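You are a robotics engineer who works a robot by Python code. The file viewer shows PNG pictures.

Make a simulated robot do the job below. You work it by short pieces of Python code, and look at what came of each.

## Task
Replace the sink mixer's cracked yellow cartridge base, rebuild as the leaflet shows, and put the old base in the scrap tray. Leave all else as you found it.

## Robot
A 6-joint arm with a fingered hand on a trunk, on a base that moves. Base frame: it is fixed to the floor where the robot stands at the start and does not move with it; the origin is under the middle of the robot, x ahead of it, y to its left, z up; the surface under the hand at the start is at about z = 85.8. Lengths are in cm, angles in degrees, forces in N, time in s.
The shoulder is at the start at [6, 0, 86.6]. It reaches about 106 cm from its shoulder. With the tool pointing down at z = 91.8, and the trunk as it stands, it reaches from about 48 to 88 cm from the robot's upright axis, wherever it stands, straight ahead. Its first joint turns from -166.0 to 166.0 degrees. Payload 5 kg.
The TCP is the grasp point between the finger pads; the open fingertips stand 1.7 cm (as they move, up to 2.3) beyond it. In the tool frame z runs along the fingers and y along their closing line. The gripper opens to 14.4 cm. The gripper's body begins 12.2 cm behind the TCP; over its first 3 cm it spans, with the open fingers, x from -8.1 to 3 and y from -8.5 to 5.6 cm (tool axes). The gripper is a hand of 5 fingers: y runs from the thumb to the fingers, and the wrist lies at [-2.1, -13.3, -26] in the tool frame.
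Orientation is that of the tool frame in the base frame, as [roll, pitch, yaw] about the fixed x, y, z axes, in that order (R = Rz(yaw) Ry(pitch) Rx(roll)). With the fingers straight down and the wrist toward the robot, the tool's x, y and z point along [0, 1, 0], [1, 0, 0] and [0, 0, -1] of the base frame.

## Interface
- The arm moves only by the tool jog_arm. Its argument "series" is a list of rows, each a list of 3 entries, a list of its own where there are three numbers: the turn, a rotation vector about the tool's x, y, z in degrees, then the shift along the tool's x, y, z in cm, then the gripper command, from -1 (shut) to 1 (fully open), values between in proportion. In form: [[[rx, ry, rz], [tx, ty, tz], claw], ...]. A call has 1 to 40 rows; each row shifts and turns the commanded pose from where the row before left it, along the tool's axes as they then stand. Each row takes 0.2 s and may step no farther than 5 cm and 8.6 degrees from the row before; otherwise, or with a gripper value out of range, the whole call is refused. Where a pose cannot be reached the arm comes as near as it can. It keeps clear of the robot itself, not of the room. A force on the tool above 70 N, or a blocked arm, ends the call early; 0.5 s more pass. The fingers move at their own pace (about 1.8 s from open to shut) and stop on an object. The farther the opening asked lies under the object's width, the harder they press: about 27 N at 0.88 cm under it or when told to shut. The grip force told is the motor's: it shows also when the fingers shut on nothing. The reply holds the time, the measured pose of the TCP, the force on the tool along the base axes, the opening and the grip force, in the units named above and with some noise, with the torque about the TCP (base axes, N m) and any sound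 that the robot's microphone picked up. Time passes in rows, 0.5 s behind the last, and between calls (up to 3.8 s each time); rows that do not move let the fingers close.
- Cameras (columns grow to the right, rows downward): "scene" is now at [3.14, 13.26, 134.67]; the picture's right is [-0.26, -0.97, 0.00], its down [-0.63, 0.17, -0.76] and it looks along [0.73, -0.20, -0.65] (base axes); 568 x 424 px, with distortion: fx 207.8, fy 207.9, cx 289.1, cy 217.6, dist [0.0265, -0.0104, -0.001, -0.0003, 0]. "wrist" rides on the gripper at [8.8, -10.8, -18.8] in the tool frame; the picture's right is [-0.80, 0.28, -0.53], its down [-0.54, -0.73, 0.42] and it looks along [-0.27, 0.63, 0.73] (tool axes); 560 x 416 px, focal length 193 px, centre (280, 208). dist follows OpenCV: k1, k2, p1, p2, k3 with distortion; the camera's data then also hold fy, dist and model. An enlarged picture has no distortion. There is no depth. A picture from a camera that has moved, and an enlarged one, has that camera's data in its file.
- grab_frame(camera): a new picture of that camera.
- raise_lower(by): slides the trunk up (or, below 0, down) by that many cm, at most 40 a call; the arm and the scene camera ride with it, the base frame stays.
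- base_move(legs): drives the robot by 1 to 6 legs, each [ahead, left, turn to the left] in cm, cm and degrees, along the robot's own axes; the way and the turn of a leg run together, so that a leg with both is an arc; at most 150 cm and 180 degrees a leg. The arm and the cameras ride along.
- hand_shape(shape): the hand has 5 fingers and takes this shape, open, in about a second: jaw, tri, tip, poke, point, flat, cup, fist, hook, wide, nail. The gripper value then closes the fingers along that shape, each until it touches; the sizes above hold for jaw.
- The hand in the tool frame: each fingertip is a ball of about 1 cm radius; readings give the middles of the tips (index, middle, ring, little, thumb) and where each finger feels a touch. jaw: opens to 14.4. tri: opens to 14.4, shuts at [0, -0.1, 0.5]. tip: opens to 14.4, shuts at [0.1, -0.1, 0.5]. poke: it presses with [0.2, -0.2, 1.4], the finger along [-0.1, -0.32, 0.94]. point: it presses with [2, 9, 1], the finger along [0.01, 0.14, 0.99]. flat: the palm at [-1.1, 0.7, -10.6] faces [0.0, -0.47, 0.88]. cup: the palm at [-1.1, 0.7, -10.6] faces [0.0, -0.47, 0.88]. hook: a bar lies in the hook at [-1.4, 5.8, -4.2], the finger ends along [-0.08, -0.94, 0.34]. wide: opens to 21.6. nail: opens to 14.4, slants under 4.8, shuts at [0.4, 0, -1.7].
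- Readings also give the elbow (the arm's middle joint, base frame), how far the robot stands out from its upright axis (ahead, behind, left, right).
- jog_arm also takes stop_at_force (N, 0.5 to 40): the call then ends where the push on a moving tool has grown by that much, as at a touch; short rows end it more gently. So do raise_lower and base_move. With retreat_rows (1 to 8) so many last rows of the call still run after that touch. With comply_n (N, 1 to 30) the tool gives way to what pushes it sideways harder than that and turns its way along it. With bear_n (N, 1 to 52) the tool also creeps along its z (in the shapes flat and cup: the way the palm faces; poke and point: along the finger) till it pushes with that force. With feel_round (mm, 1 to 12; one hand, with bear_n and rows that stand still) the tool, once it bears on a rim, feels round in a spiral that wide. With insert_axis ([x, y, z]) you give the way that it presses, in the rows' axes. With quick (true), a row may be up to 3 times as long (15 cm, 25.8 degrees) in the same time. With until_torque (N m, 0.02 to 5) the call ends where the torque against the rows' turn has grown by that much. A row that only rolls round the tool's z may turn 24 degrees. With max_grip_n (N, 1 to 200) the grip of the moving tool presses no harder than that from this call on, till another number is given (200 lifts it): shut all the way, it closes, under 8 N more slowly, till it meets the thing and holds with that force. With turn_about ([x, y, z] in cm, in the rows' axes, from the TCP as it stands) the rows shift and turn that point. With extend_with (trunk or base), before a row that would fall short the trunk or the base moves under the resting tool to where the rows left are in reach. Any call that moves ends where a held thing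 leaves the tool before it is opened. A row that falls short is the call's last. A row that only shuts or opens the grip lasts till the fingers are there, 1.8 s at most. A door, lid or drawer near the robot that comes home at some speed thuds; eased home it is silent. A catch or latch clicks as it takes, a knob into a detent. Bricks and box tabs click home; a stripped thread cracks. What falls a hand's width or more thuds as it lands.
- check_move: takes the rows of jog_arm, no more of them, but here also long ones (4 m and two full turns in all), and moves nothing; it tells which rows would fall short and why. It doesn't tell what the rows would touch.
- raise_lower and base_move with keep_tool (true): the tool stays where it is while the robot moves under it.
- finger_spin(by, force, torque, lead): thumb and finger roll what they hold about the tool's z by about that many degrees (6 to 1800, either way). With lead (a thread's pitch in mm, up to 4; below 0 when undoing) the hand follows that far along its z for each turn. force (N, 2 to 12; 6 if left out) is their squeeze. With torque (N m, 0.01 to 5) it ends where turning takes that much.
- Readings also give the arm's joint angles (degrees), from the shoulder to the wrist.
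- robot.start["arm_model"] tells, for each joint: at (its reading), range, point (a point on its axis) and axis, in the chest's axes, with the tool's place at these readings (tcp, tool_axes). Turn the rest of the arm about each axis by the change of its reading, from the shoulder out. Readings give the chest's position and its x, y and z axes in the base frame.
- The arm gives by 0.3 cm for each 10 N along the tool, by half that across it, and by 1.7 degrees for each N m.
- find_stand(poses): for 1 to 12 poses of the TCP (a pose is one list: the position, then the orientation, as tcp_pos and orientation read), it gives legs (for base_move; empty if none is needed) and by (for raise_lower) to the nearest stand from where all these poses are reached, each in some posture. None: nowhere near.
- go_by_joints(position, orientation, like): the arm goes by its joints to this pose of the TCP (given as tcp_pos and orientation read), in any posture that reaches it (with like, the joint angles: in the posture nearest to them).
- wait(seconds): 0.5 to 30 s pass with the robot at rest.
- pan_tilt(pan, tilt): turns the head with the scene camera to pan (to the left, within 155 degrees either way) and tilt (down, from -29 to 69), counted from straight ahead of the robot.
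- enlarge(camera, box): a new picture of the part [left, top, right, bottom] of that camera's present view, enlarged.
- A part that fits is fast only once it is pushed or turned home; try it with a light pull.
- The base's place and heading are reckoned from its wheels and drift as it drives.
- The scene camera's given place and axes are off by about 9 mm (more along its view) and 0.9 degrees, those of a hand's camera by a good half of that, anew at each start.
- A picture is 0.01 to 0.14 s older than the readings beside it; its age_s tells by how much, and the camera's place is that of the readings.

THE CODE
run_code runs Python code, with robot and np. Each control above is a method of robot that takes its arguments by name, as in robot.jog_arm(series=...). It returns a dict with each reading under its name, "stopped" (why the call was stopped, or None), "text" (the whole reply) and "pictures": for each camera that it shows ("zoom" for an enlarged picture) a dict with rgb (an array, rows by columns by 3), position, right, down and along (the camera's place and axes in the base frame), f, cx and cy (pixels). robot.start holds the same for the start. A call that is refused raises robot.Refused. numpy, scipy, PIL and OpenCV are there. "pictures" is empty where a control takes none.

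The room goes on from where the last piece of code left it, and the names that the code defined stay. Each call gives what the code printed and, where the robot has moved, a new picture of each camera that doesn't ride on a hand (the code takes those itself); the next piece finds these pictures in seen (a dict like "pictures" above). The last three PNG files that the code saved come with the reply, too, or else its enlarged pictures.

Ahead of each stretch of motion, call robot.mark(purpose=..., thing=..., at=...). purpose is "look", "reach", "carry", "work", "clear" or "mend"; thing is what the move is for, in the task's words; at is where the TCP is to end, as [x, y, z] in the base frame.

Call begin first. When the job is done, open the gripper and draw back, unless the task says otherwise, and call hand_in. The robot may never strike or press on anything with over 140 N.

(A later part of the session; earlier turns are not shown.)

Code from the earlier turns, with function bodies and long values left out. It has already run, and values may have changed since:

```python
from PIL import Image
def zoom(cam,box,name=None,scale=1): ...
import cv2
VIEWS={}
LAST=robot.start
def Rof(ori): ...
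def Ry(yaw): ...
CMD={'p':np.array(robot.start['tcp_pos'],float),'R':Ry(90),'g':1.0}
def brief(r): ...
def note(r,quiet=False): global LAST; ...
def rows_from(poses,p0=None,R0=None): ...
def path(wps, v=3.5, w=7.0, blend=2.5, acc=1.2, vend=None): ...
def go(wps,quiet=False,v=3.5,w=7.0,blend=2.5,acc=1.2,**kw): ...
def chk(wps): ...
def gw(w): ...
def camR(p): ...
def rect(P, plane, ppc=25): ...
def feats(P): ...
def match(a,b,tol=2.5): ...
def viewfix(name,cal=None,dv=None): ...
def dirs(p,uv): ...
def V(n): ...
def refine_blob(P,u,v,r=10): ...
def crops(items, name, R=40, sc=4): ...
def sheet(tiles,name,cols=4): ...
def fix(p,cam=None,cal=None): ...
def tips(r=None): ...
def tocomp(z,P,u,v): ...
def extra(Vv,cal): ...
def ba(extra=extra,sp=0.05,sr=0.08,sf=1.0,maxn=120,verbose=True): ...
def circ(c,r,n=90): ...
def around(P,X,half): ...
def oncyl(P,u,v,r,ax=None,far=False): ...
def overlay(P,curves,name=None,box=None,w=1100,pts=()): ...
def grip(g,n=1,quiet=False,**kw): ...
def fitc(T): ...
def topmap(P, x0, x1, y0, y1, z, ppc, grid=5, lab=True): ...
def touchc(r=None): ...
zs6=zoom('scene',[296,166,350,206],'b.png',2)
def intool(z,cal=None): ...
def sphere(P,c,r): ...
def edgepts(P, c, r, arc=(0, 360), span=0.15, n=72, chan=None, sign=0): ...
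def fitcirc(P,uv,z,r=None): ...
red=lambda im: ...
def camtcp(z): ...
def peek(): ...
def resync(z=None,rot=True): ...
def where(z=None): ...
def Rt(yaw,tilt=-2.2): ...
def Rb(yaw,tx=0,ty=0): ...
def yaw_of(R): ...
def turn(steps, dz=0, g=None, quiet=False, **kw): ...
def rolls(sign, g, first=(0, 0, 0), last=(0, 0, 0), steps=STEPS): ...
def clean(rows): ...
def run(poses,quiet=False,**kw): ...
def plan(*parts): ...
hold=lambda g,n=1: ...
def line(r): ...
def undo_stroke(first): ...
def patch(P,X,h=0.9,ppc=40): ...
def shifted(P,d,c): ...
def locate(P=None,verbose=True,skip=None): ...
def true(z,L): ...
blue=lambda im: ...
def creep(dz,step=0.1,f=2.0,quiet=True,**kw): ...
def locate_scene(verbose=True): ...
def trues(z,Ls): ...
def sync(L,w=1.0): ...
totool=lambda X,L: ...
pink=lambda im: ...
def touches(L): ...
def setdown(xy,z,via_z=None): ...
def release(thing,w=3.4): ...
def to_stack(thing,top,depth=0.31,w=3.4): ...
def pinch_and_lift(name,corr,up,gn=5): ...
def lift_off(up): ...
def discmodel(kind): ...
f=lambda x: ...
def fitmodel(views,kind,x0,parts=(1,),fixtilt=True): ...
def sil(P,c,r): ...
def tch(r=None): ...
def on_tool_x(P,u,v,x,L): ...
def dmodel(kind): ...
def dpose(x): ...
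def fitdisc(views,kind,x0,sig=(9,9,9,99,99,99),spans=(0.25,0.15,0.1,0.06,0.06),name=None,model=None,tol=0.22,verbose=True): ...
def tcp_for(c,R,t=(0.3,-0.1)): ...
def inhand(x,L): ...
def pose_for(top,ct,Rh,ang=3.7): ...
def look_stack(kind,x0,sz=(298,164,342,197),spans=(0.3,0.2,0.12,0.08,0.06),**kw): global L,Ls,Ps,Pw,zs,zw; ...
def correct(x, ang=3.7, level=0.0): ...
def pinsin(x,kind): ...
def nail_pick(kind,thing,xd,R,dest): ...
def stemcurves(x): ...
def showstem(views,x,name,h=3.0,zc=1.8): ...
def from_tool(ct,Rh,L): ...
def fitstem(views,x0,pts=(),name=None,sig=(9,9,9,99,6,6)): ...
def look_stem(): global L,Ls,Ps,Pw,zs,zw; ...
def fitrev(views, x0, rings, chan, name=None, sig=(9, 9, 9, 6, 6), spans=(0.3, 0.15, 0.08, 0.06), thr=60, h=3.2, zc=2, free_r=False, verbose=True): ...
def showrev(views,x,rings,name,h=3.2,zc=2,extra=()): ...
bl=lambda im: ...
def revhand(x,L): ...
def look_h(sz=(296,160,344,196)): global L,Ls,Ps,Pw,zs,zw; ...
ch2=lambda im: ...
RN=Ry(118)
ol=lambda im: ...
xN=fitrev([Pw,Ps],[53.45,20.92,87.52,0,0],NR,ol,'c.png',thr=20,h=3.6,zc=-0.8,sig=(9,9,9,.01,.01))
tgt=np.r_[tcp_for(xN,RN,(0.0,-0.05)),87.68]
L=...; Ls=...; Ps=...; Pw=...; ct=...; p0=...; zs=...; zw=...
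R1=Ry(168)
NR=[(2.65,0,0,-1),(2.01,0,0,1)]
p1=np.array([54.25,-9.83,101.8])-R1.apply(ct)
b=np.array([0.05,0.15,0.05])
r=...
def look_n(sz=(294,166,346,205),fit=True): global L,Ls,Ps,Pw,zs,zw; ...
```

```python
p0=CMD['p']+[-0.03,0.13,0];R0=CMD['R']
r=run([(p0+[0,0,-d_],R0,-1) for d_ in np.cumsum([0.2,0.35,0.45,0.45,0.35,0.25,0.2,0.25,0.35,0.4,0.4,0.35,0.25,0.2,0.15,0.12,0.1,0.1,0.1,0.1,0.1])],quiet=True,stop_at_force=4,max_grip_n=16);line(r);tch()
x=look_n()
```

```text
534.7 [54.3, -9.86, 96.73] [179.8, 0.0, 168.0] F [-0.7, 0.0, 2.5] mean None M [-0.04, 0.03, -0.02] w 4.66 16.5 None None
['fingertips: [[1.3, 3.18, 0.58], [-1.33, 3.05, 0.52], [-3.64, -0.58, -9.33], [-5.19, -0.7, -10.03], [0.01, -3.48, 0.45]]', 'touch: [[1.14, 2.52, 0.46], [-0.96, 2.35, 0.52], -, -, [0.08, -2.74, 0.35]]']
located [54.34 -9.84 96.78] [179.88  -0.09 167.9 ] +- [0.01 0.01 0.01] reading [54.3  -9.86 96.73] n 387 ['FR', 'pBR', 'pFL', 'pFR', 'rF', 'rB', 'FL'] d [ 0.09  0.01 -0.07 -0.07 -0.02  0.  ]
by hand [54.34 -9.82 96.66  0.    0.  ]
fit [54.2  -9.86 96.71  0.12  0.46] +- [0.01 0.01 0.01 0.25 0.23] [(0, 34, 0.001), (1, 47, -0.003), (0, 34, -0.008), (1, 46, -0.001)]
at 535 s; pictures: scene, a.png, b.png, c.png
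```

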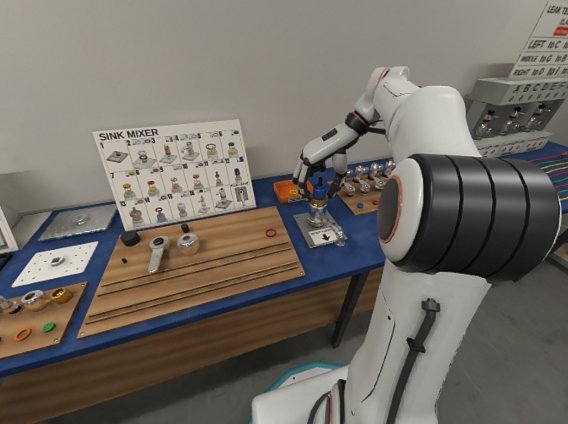

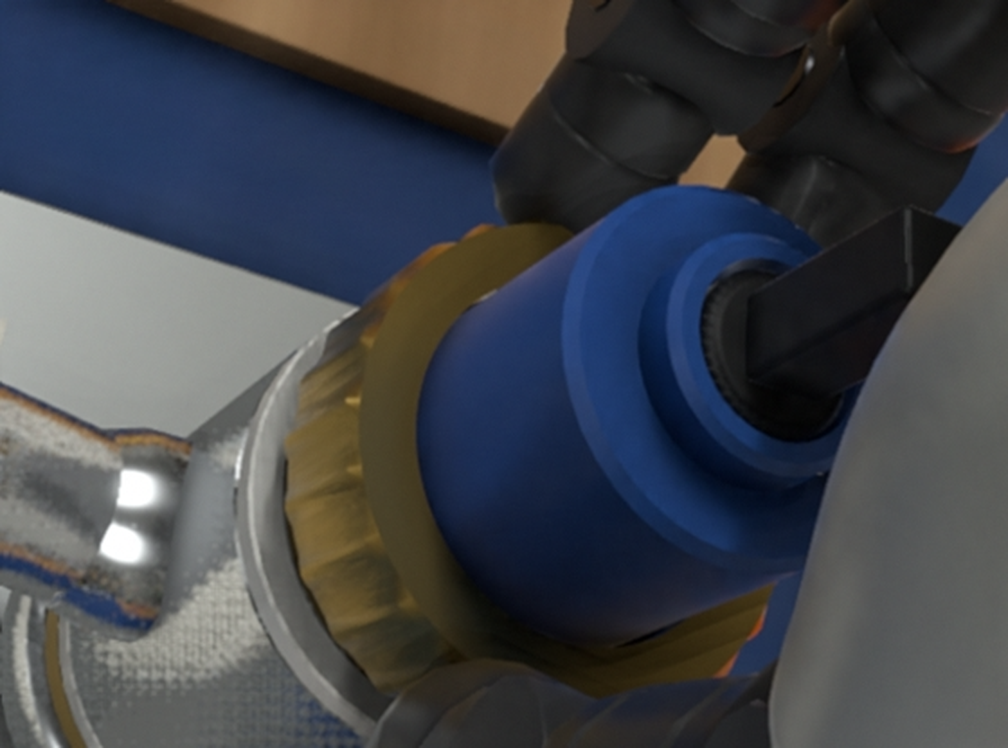

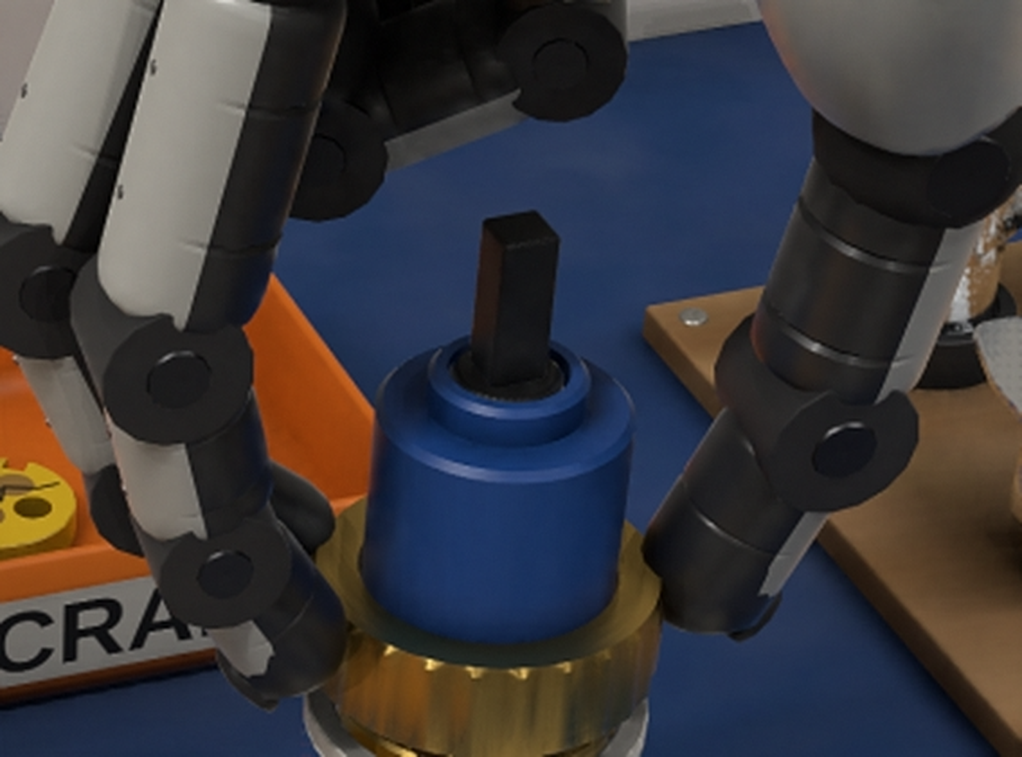

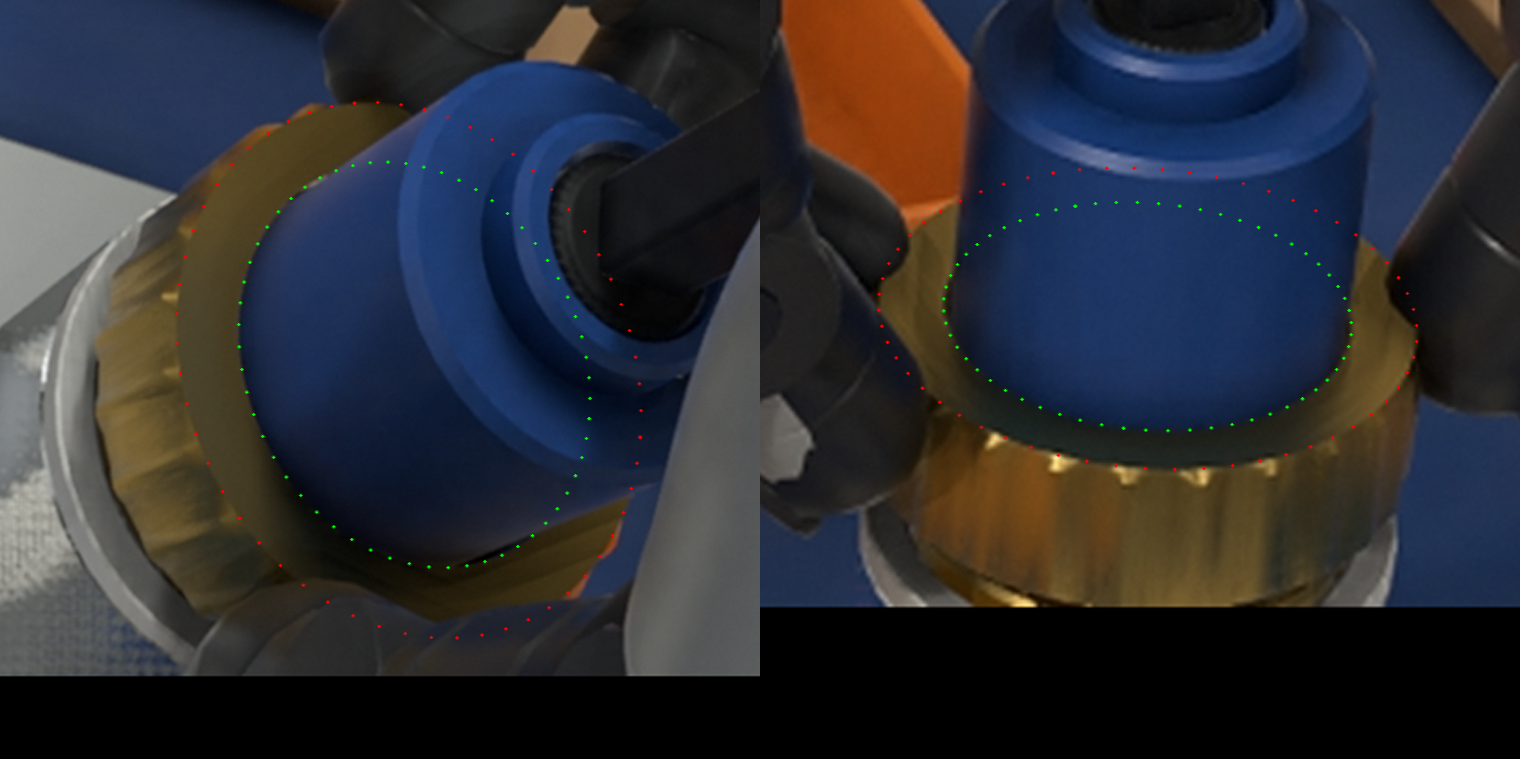

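```python
robot.mark(purpose='work',thing='brass nut',at=[54.21,-9.85,96.7])
CMD['p']=L['p'].copy()
ST=[8,15,20,22,22,22,22,20,15,8,4]
ps=rolls(-1,-1,first=(-0.12,-0.01,0),steps=ST)
r=run(ps,quiet=True,bear_n=4,until_torque=0.5,max_grip_n=16);line(r);tch();print(r['text'].split('\n')[-2:])
L=locate();Ls=locate_scene(False)
zs=zoom('scene',[294,170,346,209],'b.png',1.8);zw=zoom('wrist',[225,205,315,272],'a.png',1.8);Pw=true(zw,L);Ps=trues(zs,Ls)
x=fitrev([Pw,Ps],[54.21,-9.85,96.65,0,0],NR,ol,'c.png',thr=20,h=3.8,zc=-0.8,spans=(0.2,0.12,0.08,0.06))
```

```text
537.8 [54.08, -9.69, 96.92] [-179.9, -0.6, -10.1] F [-5.2, 0.1, 3.0] mean None M [-0.05, 0.02, 0.04] w 4.53 15.9 None None
['fingertips: [[1.3, 3.18, 0.58], [-1.33, 3.05, 0.52], [-3.64, -0.58, -9.33], [-5.19, -0.7, -10.03], [-0.1, -3.5, 0.36]]', 'touch: [[1.08, 2.44, 0.58], [-1.12, 2.39, 0.5], -, -, [0.12, -2.65, 0.42]]']
['chest axes: [[1.0, 0.0, -0.0004], [0.0, 1.0, -0.0004], [0.0004, 0.0004, 1.0]]', 'head pan, tilt: [-15.0, 40.8]']
located [54.16 -9.84 96.72] [-179.92   -0.6   -10.1 ] +- [0.02 0.02 0.02] reading [54.08 -9.69 96.92] n 0 ['BR', 'FR', 'pBL', 'pBR', 'pFL', 'rF', 'rB'] d [-0.06 -0.01 -0.01  0.05  0.06  0.  ]
fit [54.21 -9.86 96.61 -0.7  -0.41] +- [0.01 0.01 0.01 0.27 0.26] [(0, 53, 0.002), (1, 46, 0.004), (0, 34, 0.002), (1, 45, -0.001)]
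at 538 s; pictures: scene, b.png, a.png, c.png
```

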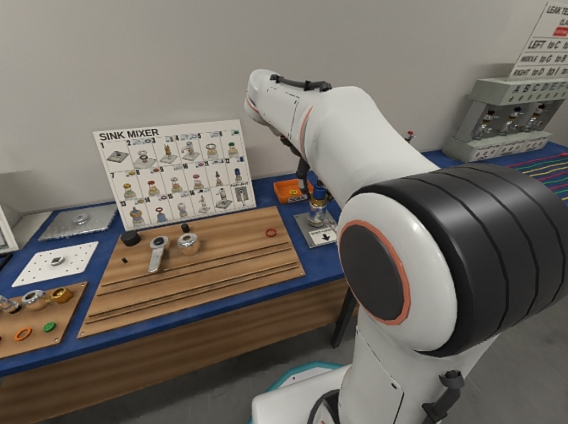

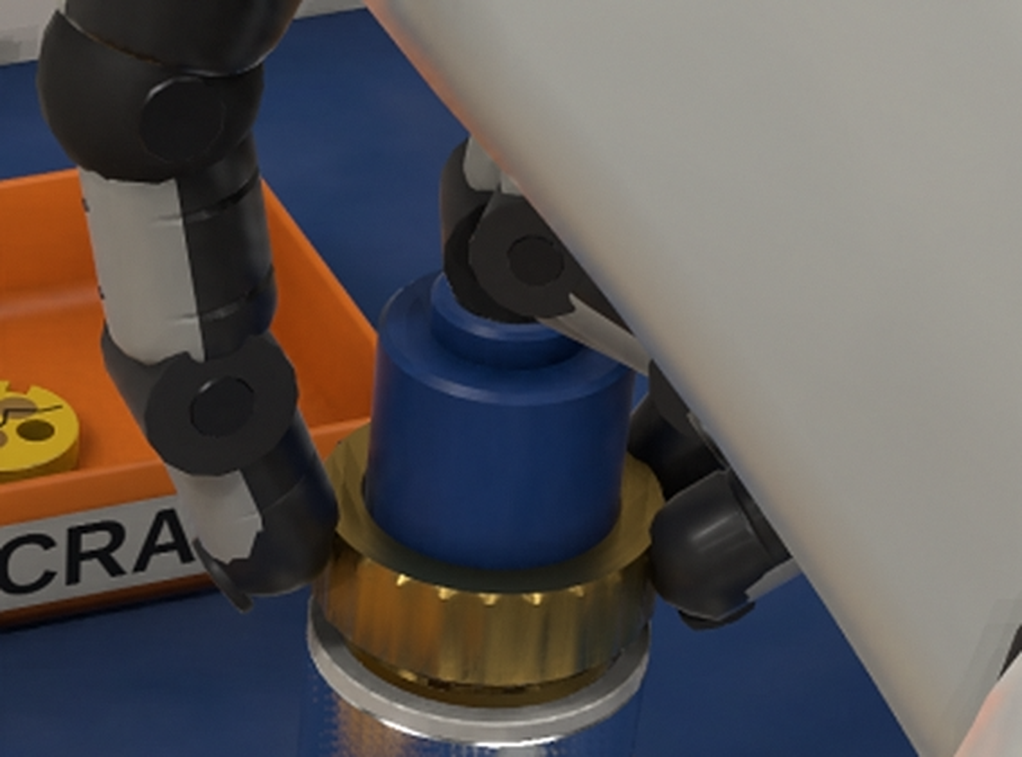

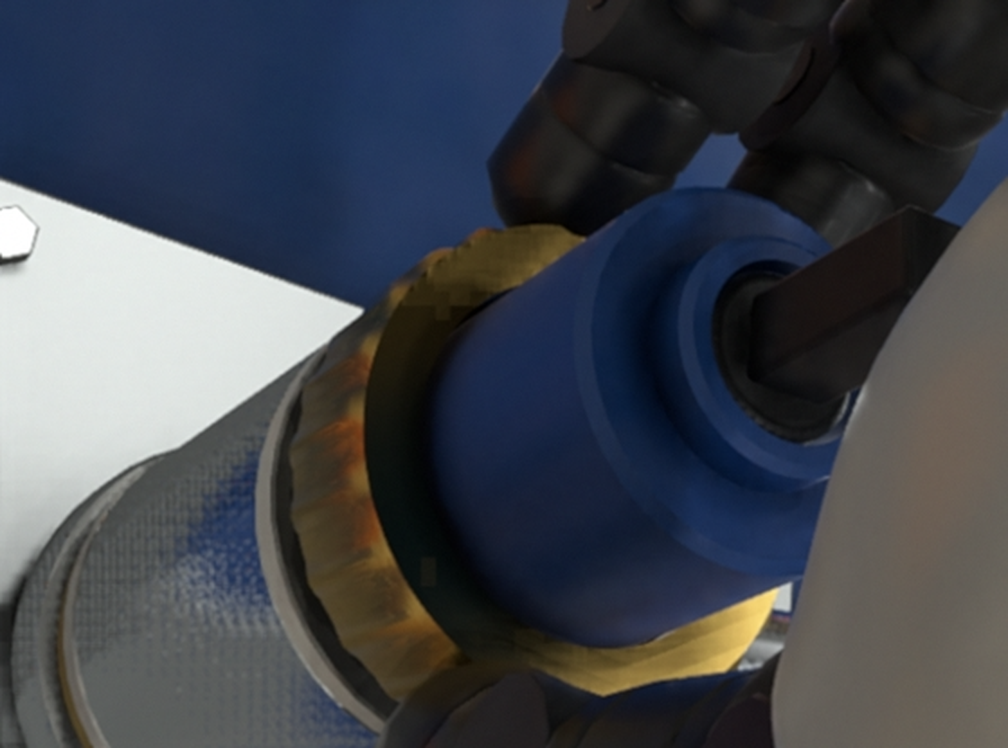

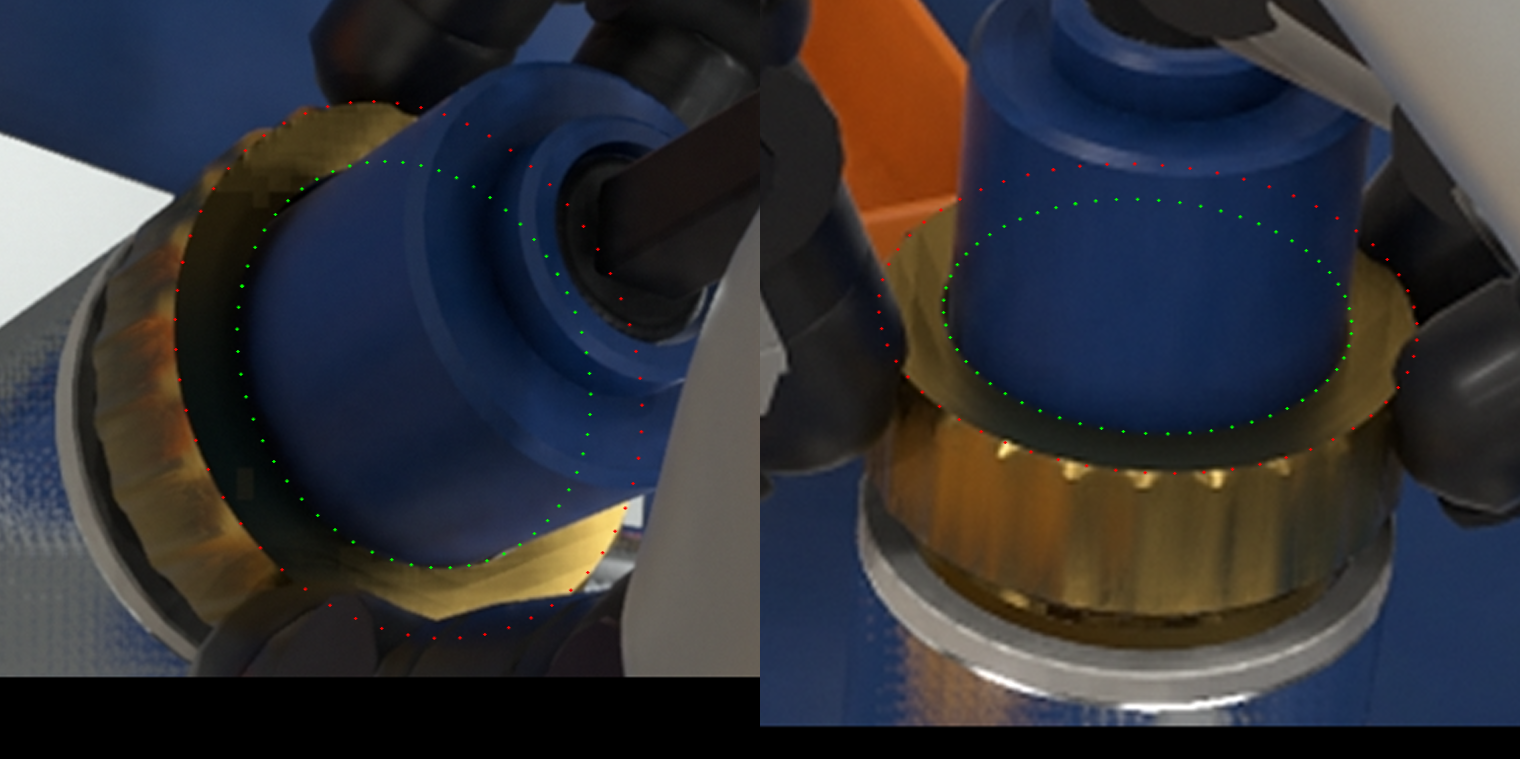

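```python
def nut_z():
    Ls=locate_scene(False);z_=zoom('scene',[294,170,346,209],'b.png',1.8)
    x=fitrev([trues(z_,Ls)],[54.21,-9.855,NZ[-1]-0.07,0,0],NR,ol,thr=20,spans=(0.15,0.1,0.06),sig=(.01,.05,9,.01,.01),verbose=False);NZ.append(x[2]);print('nut top',x[:3])
def do_stroke(first,tq=0.3):
    ps=plan(hold(gw(6.2)),lambda:rolls(+1,gw(6.2),first=first,steps=ST),hold(-1))
    r=run(ps,quiet=True,max_grip_n=16)
    if r['stopped']: return r
    r=run(rolls(-1,-1,first=(0,0,-0.03),last=(0,0,-0.05),steps=ST),quiet=True,until_torque=tq,max_grip_n=16);line(r);nut_z();return r
NZ=[96.68];nut_z()
r=do_stroke((-0.04,0,-0.35))
if not r['stopped']: r=do_stroke((0,0,0))
if not r['stopped']: r=do_stroke((0,0,0))
tch()
```

```text
nut top [54.21 -9.86 96.6 ]
547.0 [54.23, -9.7, 96.18] [-180.0, -0.5, -10.0] F [0.1, -1.8, 2.7] mean None M [-0.1, -0.02, 0.01] w 4.38 16.0 None None
nut top [54.21 -9.87 96.54]
555.8 [54.28, -9.65, 96.17] [179.8, -0.3, -10.3] F [1.6, -1.1, 1.3] mean None M [-0.03, 0.01, 0.0] w 4.55 15.8 None None
nut top [54.21 -9.87 96.46]
564.3 [54.26, -9.74, 96.03] [-179.9, -0.4, -10.0] F [1.0, -0.9, 0.9] mean None M [-0.02, 0.01, 0.02] w 4.47 16.3 None None
nut top [54.21 -9.86 96.38]
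['fingertips: [[1.21, 3.17, 0.61], [-1.21, 3.35, 0.47], [-3.55, -0.66, -9.24], [-5.22, -0.8, -9.99], [0.1, -3.58, 0.45]]', 'touch: [[0.96, 2.54, 0.53], [-1.05, 2.59, 0.5], -, -, [-0.06, -2.7, 0.38]]']
at 564 s; pictures: scene, b.png
```

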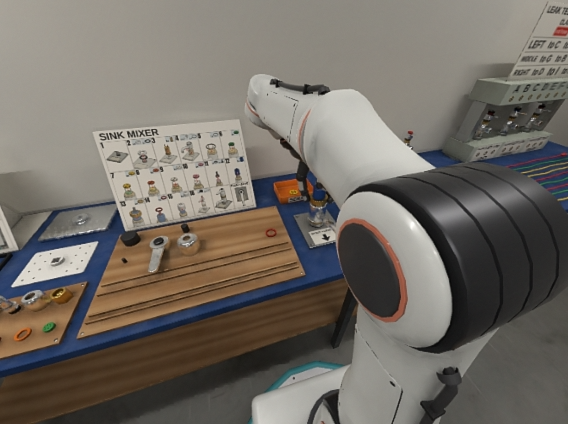

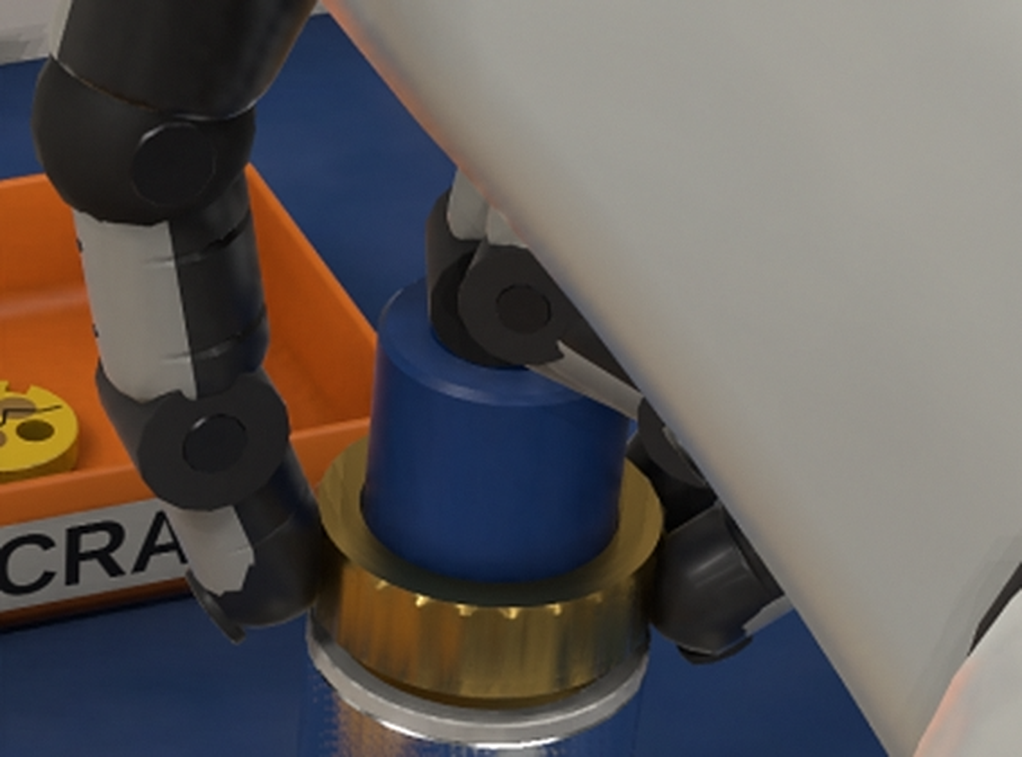

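```python
r=do_stroke((0,0,0.08))
if not r['stopped']: r=do_stroke((0,0,0.08))
# the nut's tight height in the picture from before it was undone
for k_ in('zs6','zsr2','zsr','zs5'):
    if k_ in globals(): print(k_,globals()[k_]['rgb'].shape,globals()[k_]['f'])
S6=fix(VIEWS['s2']) if False else None
try:
    Ls=locate_scene(False);z6=trues(zs6,Ls)
    x6=fitrev([z6],[54.21,-9.855,96.15,0,0],NR,ol,thr=20,spans=(0.15,0.1,0.06),sig=(.01,.05,9,.01,.01),name='a.png',h=3.8,zc=0)
except Exception as e: print(e)
```

```text
572.8 [54.08, -9.75, 95.92] [-180.0, -0.4, -10.0] F [1.7, -3.0, 0.5] mean None M [-0.1, -0.01, 0.03] w 4.34 16.1 None None
nut top [54.21 -9.87 96.32]
582.4 [53.98, -9.67, 95.93] [-180.0, -0.1, -10.1] F [1.2, -2.1, 0.4] mean None M [-0.07, 0.05, 0.02] w 4.46 16.0 None None
nut top [54.21 -9.87 96.24]
zs6 (421, 568, 3) 2189.8
zsr (421, 568, 3) 2189.8
zs5 (421, 568, 3) 2435.8
fit [54.21 -9.88 96.1   0.   -0.  ] +- [0.   0.01 0.01 0.   0.  ] [(0, 30, 0.015), (1, 45, 0.005)]
at 582 s; pictures: scene, b.png, a.png
```

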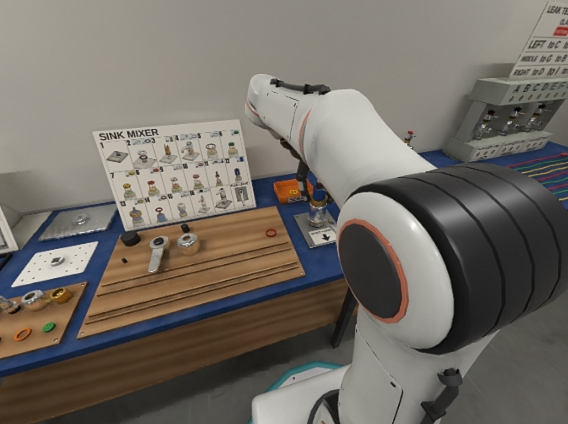

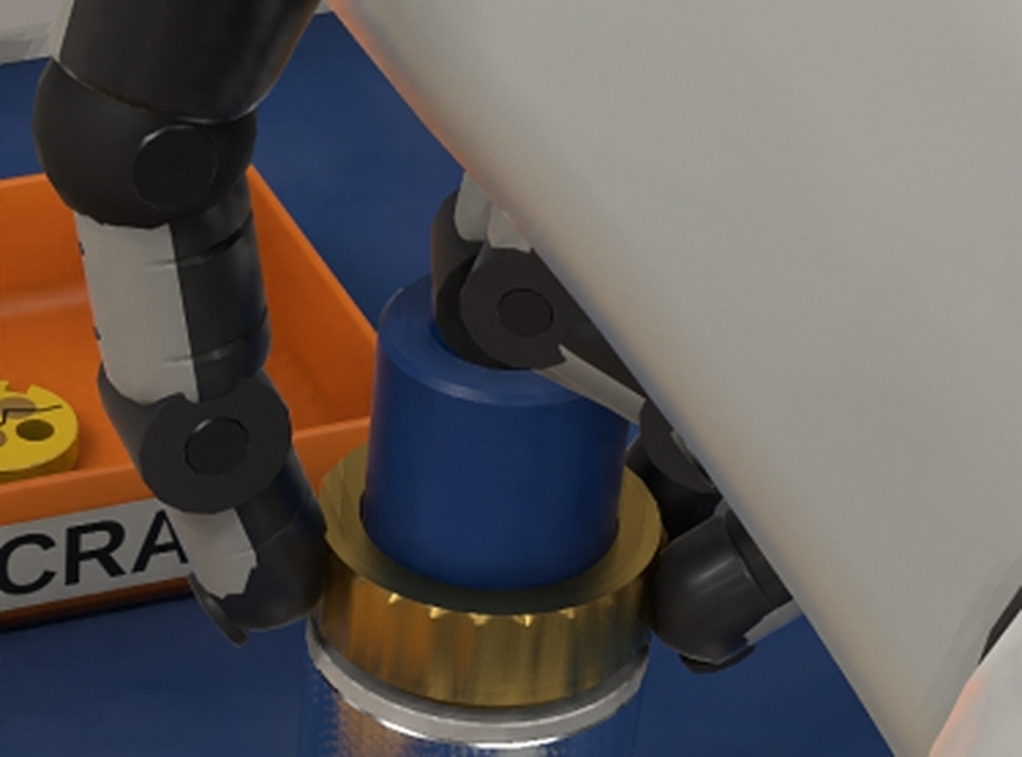

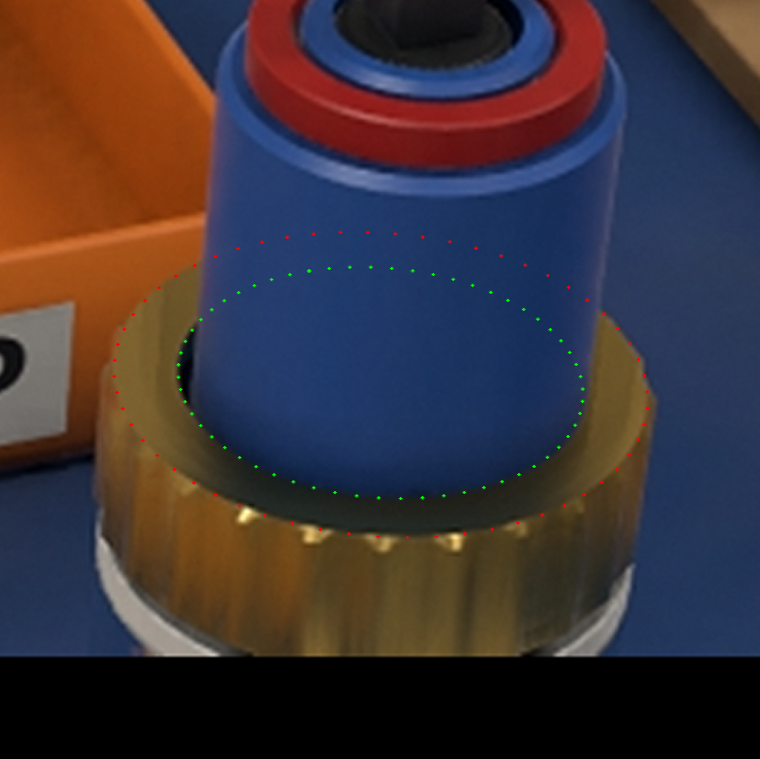

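```python
r=do_stroke((0,0,0.08))
if not r['stopped']:
    ps=plan(hold(gw(6.2)),lambda:rolls(+1,gw(6.2),first=(0,0,0.05),steps=ST),hold(-1))
    r=run(ps,quiet=True,max_grip_n=24)
    SL=[8,14,14,14,12,10,10]+[8]*11+[5,3];print(sum(SL))
    r=run(rolls(-1,-1,first=(0,0,-0.03),steps=SL),quiet=True,until_torque=0.5,max_grip_n=24);line(r);nut_z();tch()
```

```text
590.9 [54.14, -9.85, 96.16] [179.9, -0.3, -9.9] F [0.9, -0.5, 1.7] mean None M [-0.07, 0.08, 0.01] w 4.41 16.1 None None
nut top [54.21 -9.87 96.15]
178
601.1 [54.15, -9.74, 96.03] [-179.9, 0.0, -9.8] F [1.7, 1.0, 0.2] mean None M [-0.09, 0.04, 0.11] w 4.34 23.9 None None
nut top [54.21 -9.86 96.07]
['fingertips: [[1.28, 3.16, 0.66], [-1.17, 3.14, 0.63], [-3.42, -0.62, -9.29], [-5.34, -0.7, -10.05], [0.0, -3.41, 0.43]]', 'touch: [[0.84, 2.59, 0.63], [-0.91, 2.62, 0.56], -, -, [0.08, -2.65, 0.36]]']
at 601 s; pictures: scene, b.png
```

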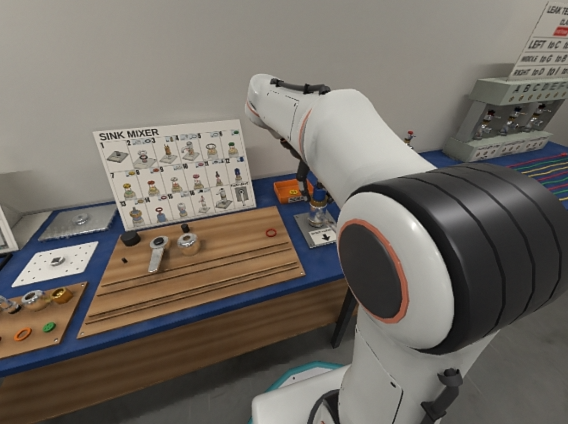

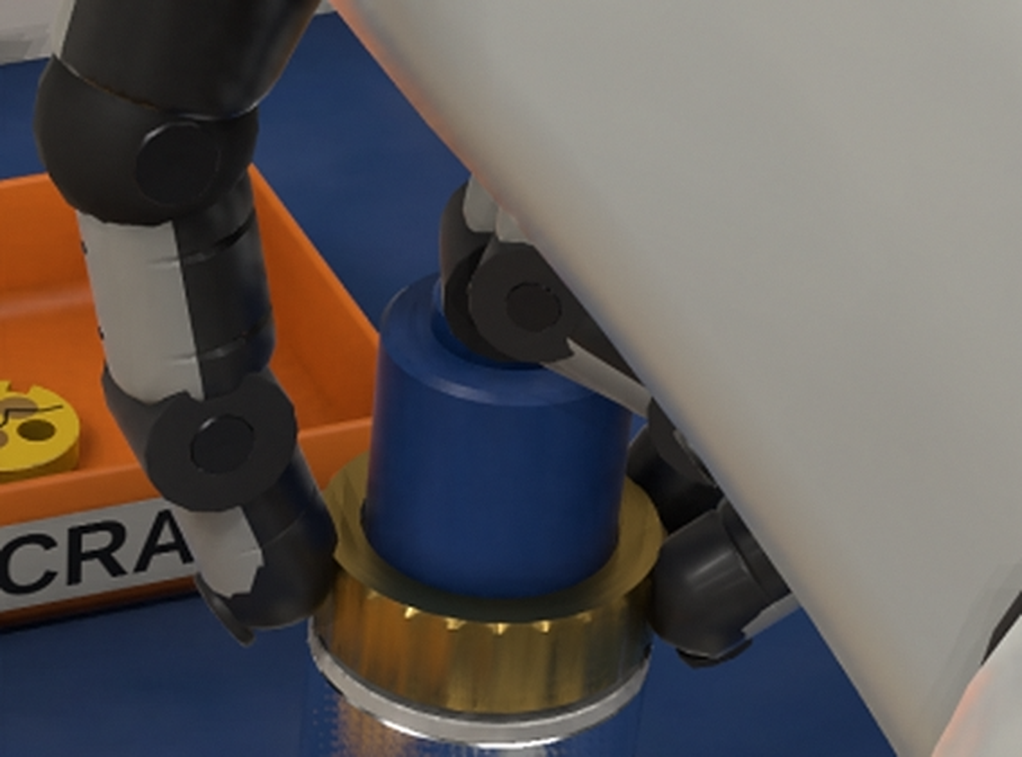

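```python
print(LAST["joints allow a turn about the tool's z of"])
r=run(rolls(-1,-1,steps=[2,3,3,3,3,3,3,3,3,2]),quiet=True,until_torque=0.5,max_grip_n=27);line(r);nut_z();tch();print(r['text'].split('\n')[-1])
```

```text
[40.0, -200.0]
603.6 [54.17, -9.87, 95.92] [179.9, 0.3, -37.3] F [1.8, -3.7, 0.5] mean None M [-0.04, 0.03, 0.44] w 4.33 27.0 None None
nut top [54.21 -9.86 95.97]
['fingertips: [[1.31, 3.12, 0.51], [-1.23, 3.21, 0.7], [-3.42, -0.62, -9.29], [-5.34, -0.7, -10.05], [-0.19, -3.35, 0.28]]', 'touch: [[0.91, 2.67, 0.46], [-0.98, 2.47, 0.68], -, -, [-0.31, -2.62, 0.4]]']
head pan, tilt: [-15.0, 40.8]
at 604 s; pictures: scene, b.png
```

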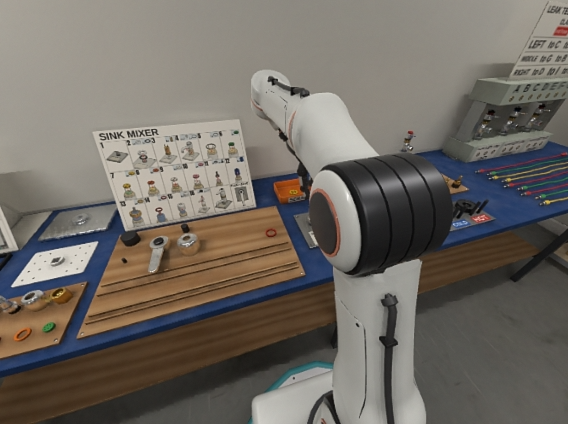

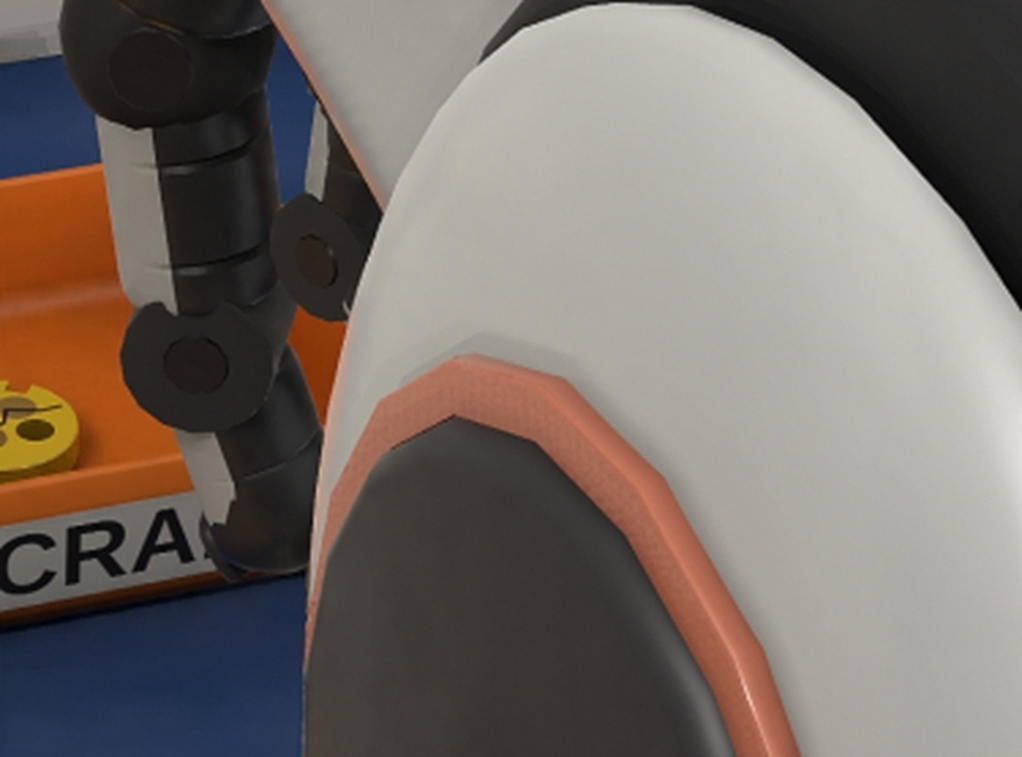

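```python
print(LAST["joints allow a turn about the tool's z of"],LAST['joint angles'])
za=zoom('wrist',[238,220,288,270])
r=run(rolls(-1,-1,steps=[1.5,1.5,1.5,1.5,0,0]),quiet=True,until_torque=0.35,max_grip_n=27);line(r);tch();print(r['joint angles'])
zb=zoom('wrist',[238,220,288,270])
g_=lambda z:cv2.resize((255*(z['rgb']/255.)**0.7).astype(np.uint8),None,fx=1.35,fy=1.35,interpolation=cv2.INTER_CUBIC)
Image.fromarray(np.hstack([g_(za),g_(zb)])).save('a.png')
```

```text
[10.0, -220.0] [-2.2, 15.8, 0.0, 76.0, -87.0, 144.3, 67.2]
605.2 [54.1, -9.59, 95.97] [179.9, 0.0, -43.3] F [-3.0, 0.9, -0.9] mean [-2.11, -1.09, -0.12] M [-0.04, -0.01, 0.46] w 4.32 27.3 None None
['fingertips: [[1.24, 3.19, 0.54], [-1.18, 3.07, 0.51], [-3.42, -0.62, -9.29], [-5.34, -0.7, -10.05], [-0.19, -3.35, 0.28]]', 'touch: [[1.18, 2.47, 0.47], [-1.04, 2.44, 0.56], -, -, [-0.05, -2.68, 0.42]]']
[-1.6, 17.7, 0.0, 73.6, -90.8, 151.3, 66.3]
at 605 s; pictures: scene, a.png
```

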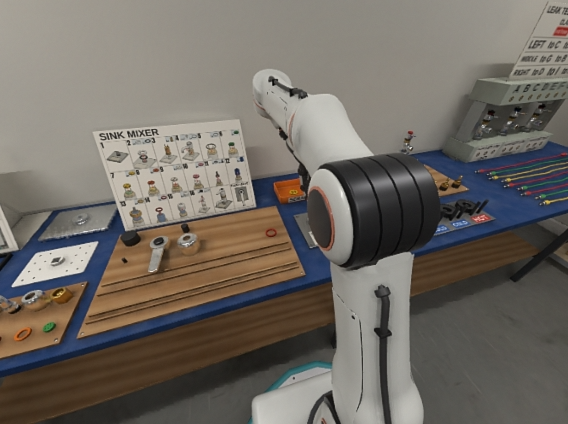

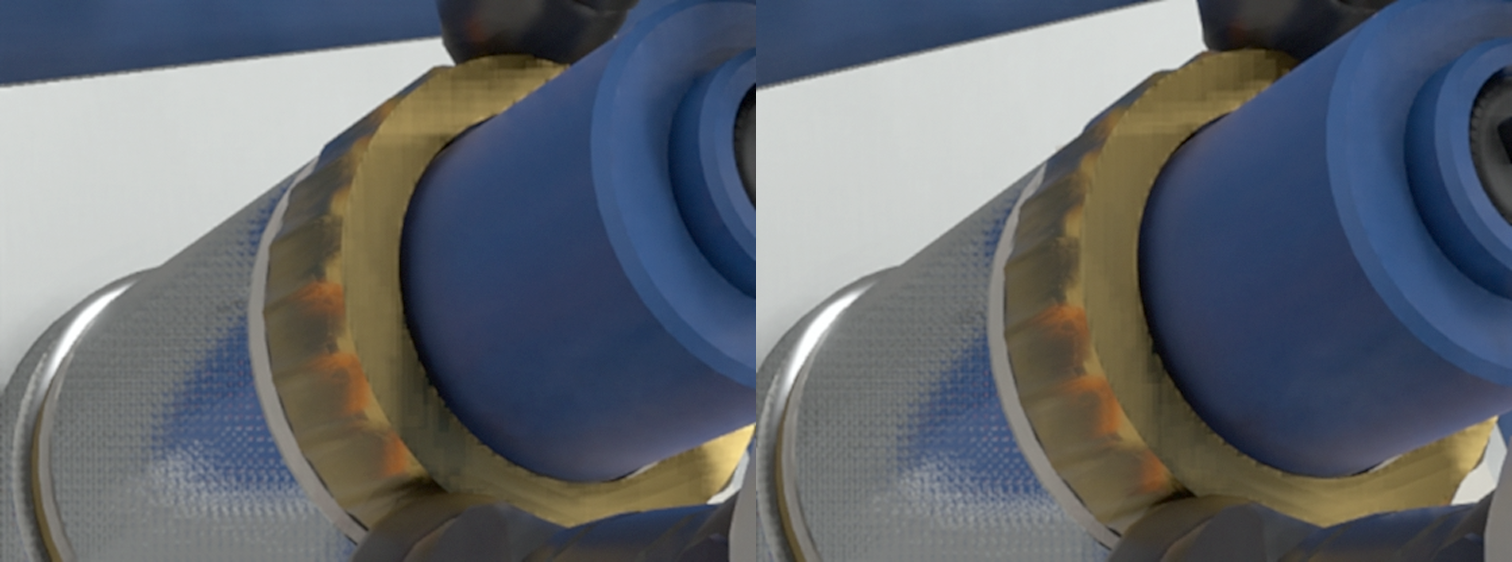

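```python
robot.mark(purpose='clear',thing='brass nut',at=[54.2,-9.85,104.8])
CMD['p']=np.array([54.17,-9.85,95.93]);CMD['R']=Ry(-44)
ps=plan(hold(gw(6.4)),lambda:path([((54.2,-9.85,105.2),Ry(25),None),((53.5,-3,104),Ry(60),None)],v=2.0,w=7.5,acc=0.7,blend=1.0))
r=run(ps,quiet=True,max_grip_n=10);line(r)
robot.mark(purpose='reach',thing='red ring',at=[53.1,5.2,85.15])
RR=Rt(110,-1.5)
r=go([((53.1,4.5,98),Ry(98),gw(9)),((53.1,5.1,92.5),RR,gw(10))],quiet=True,v=2.2,w=7.5,acc=0.7,blend=2.5);line(r)
L=locate();Ls=locate_scene(False)
zw=zoom('wrist',[205,215,295,282],'a.png',1.8);zs=zoom('scene',[248,215,293,249],'b.png',1.8);Pw=true(zw,L);Ps=trues(zs,Ls)
rd=lambda im:100*(im[...,0]-im[...,1]*1.6)/(im.sum(-1)+20)
RG=[(1.66,-0.03,-1,-1),(1.66,-0.47,1,-1),(1.23,-0.02,1,1),(1.23,-0.48,-1,1)]
xr=fitrev([Pw,Ps],[52.9,5.5,86.32,0,0],RG,rd,'c.png',thr=60,h=2.6,zc=-0.2,sig=(9,9,9,.01,.01),spans=(0.35,0.2,0.1,0.06))
```

```text
611.0 [53.48, -2.86, 104.17] [-180.0, 0.1, 60.0] F [-0.4, 1.2, -0.4] mean None M [-0.01, 0.0, 0.01] w 6.36 0.1 None None
613.6 [52.97, 5.24, 92.7] [178.1, -0.1, 109.8] F [0.7, 0.5, 0.3] mean None M [0.02, -0.01, 0.01] w 9.89 0.1 None None
located [53.11  5.21 92.59] [178.2   -0.1  109.74] +- [0.01 0.02 0.02] reading [52.97  5.24 92.7 ] n 1771 ['BR', 'pFL', 'rF', 'rB'] d [-0.03 -0.04 -0.05 -0.07  0.07  0.06]
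fit [52.9   5.77 86.43 -0.   -0.  ] +- [0.01 0.   0.02 0.   0.  ] [(0, 33, 0.033), (1, 33, -0.0), (2, 33, 0.009), (3, 33, 0.054), (0, 32, -0.001), (1, 32, 0.034), (2, 32, 0.059), (3, 32, 0.021)]
at 614 s; pictures: scene, a.png, b.png, c.png
```

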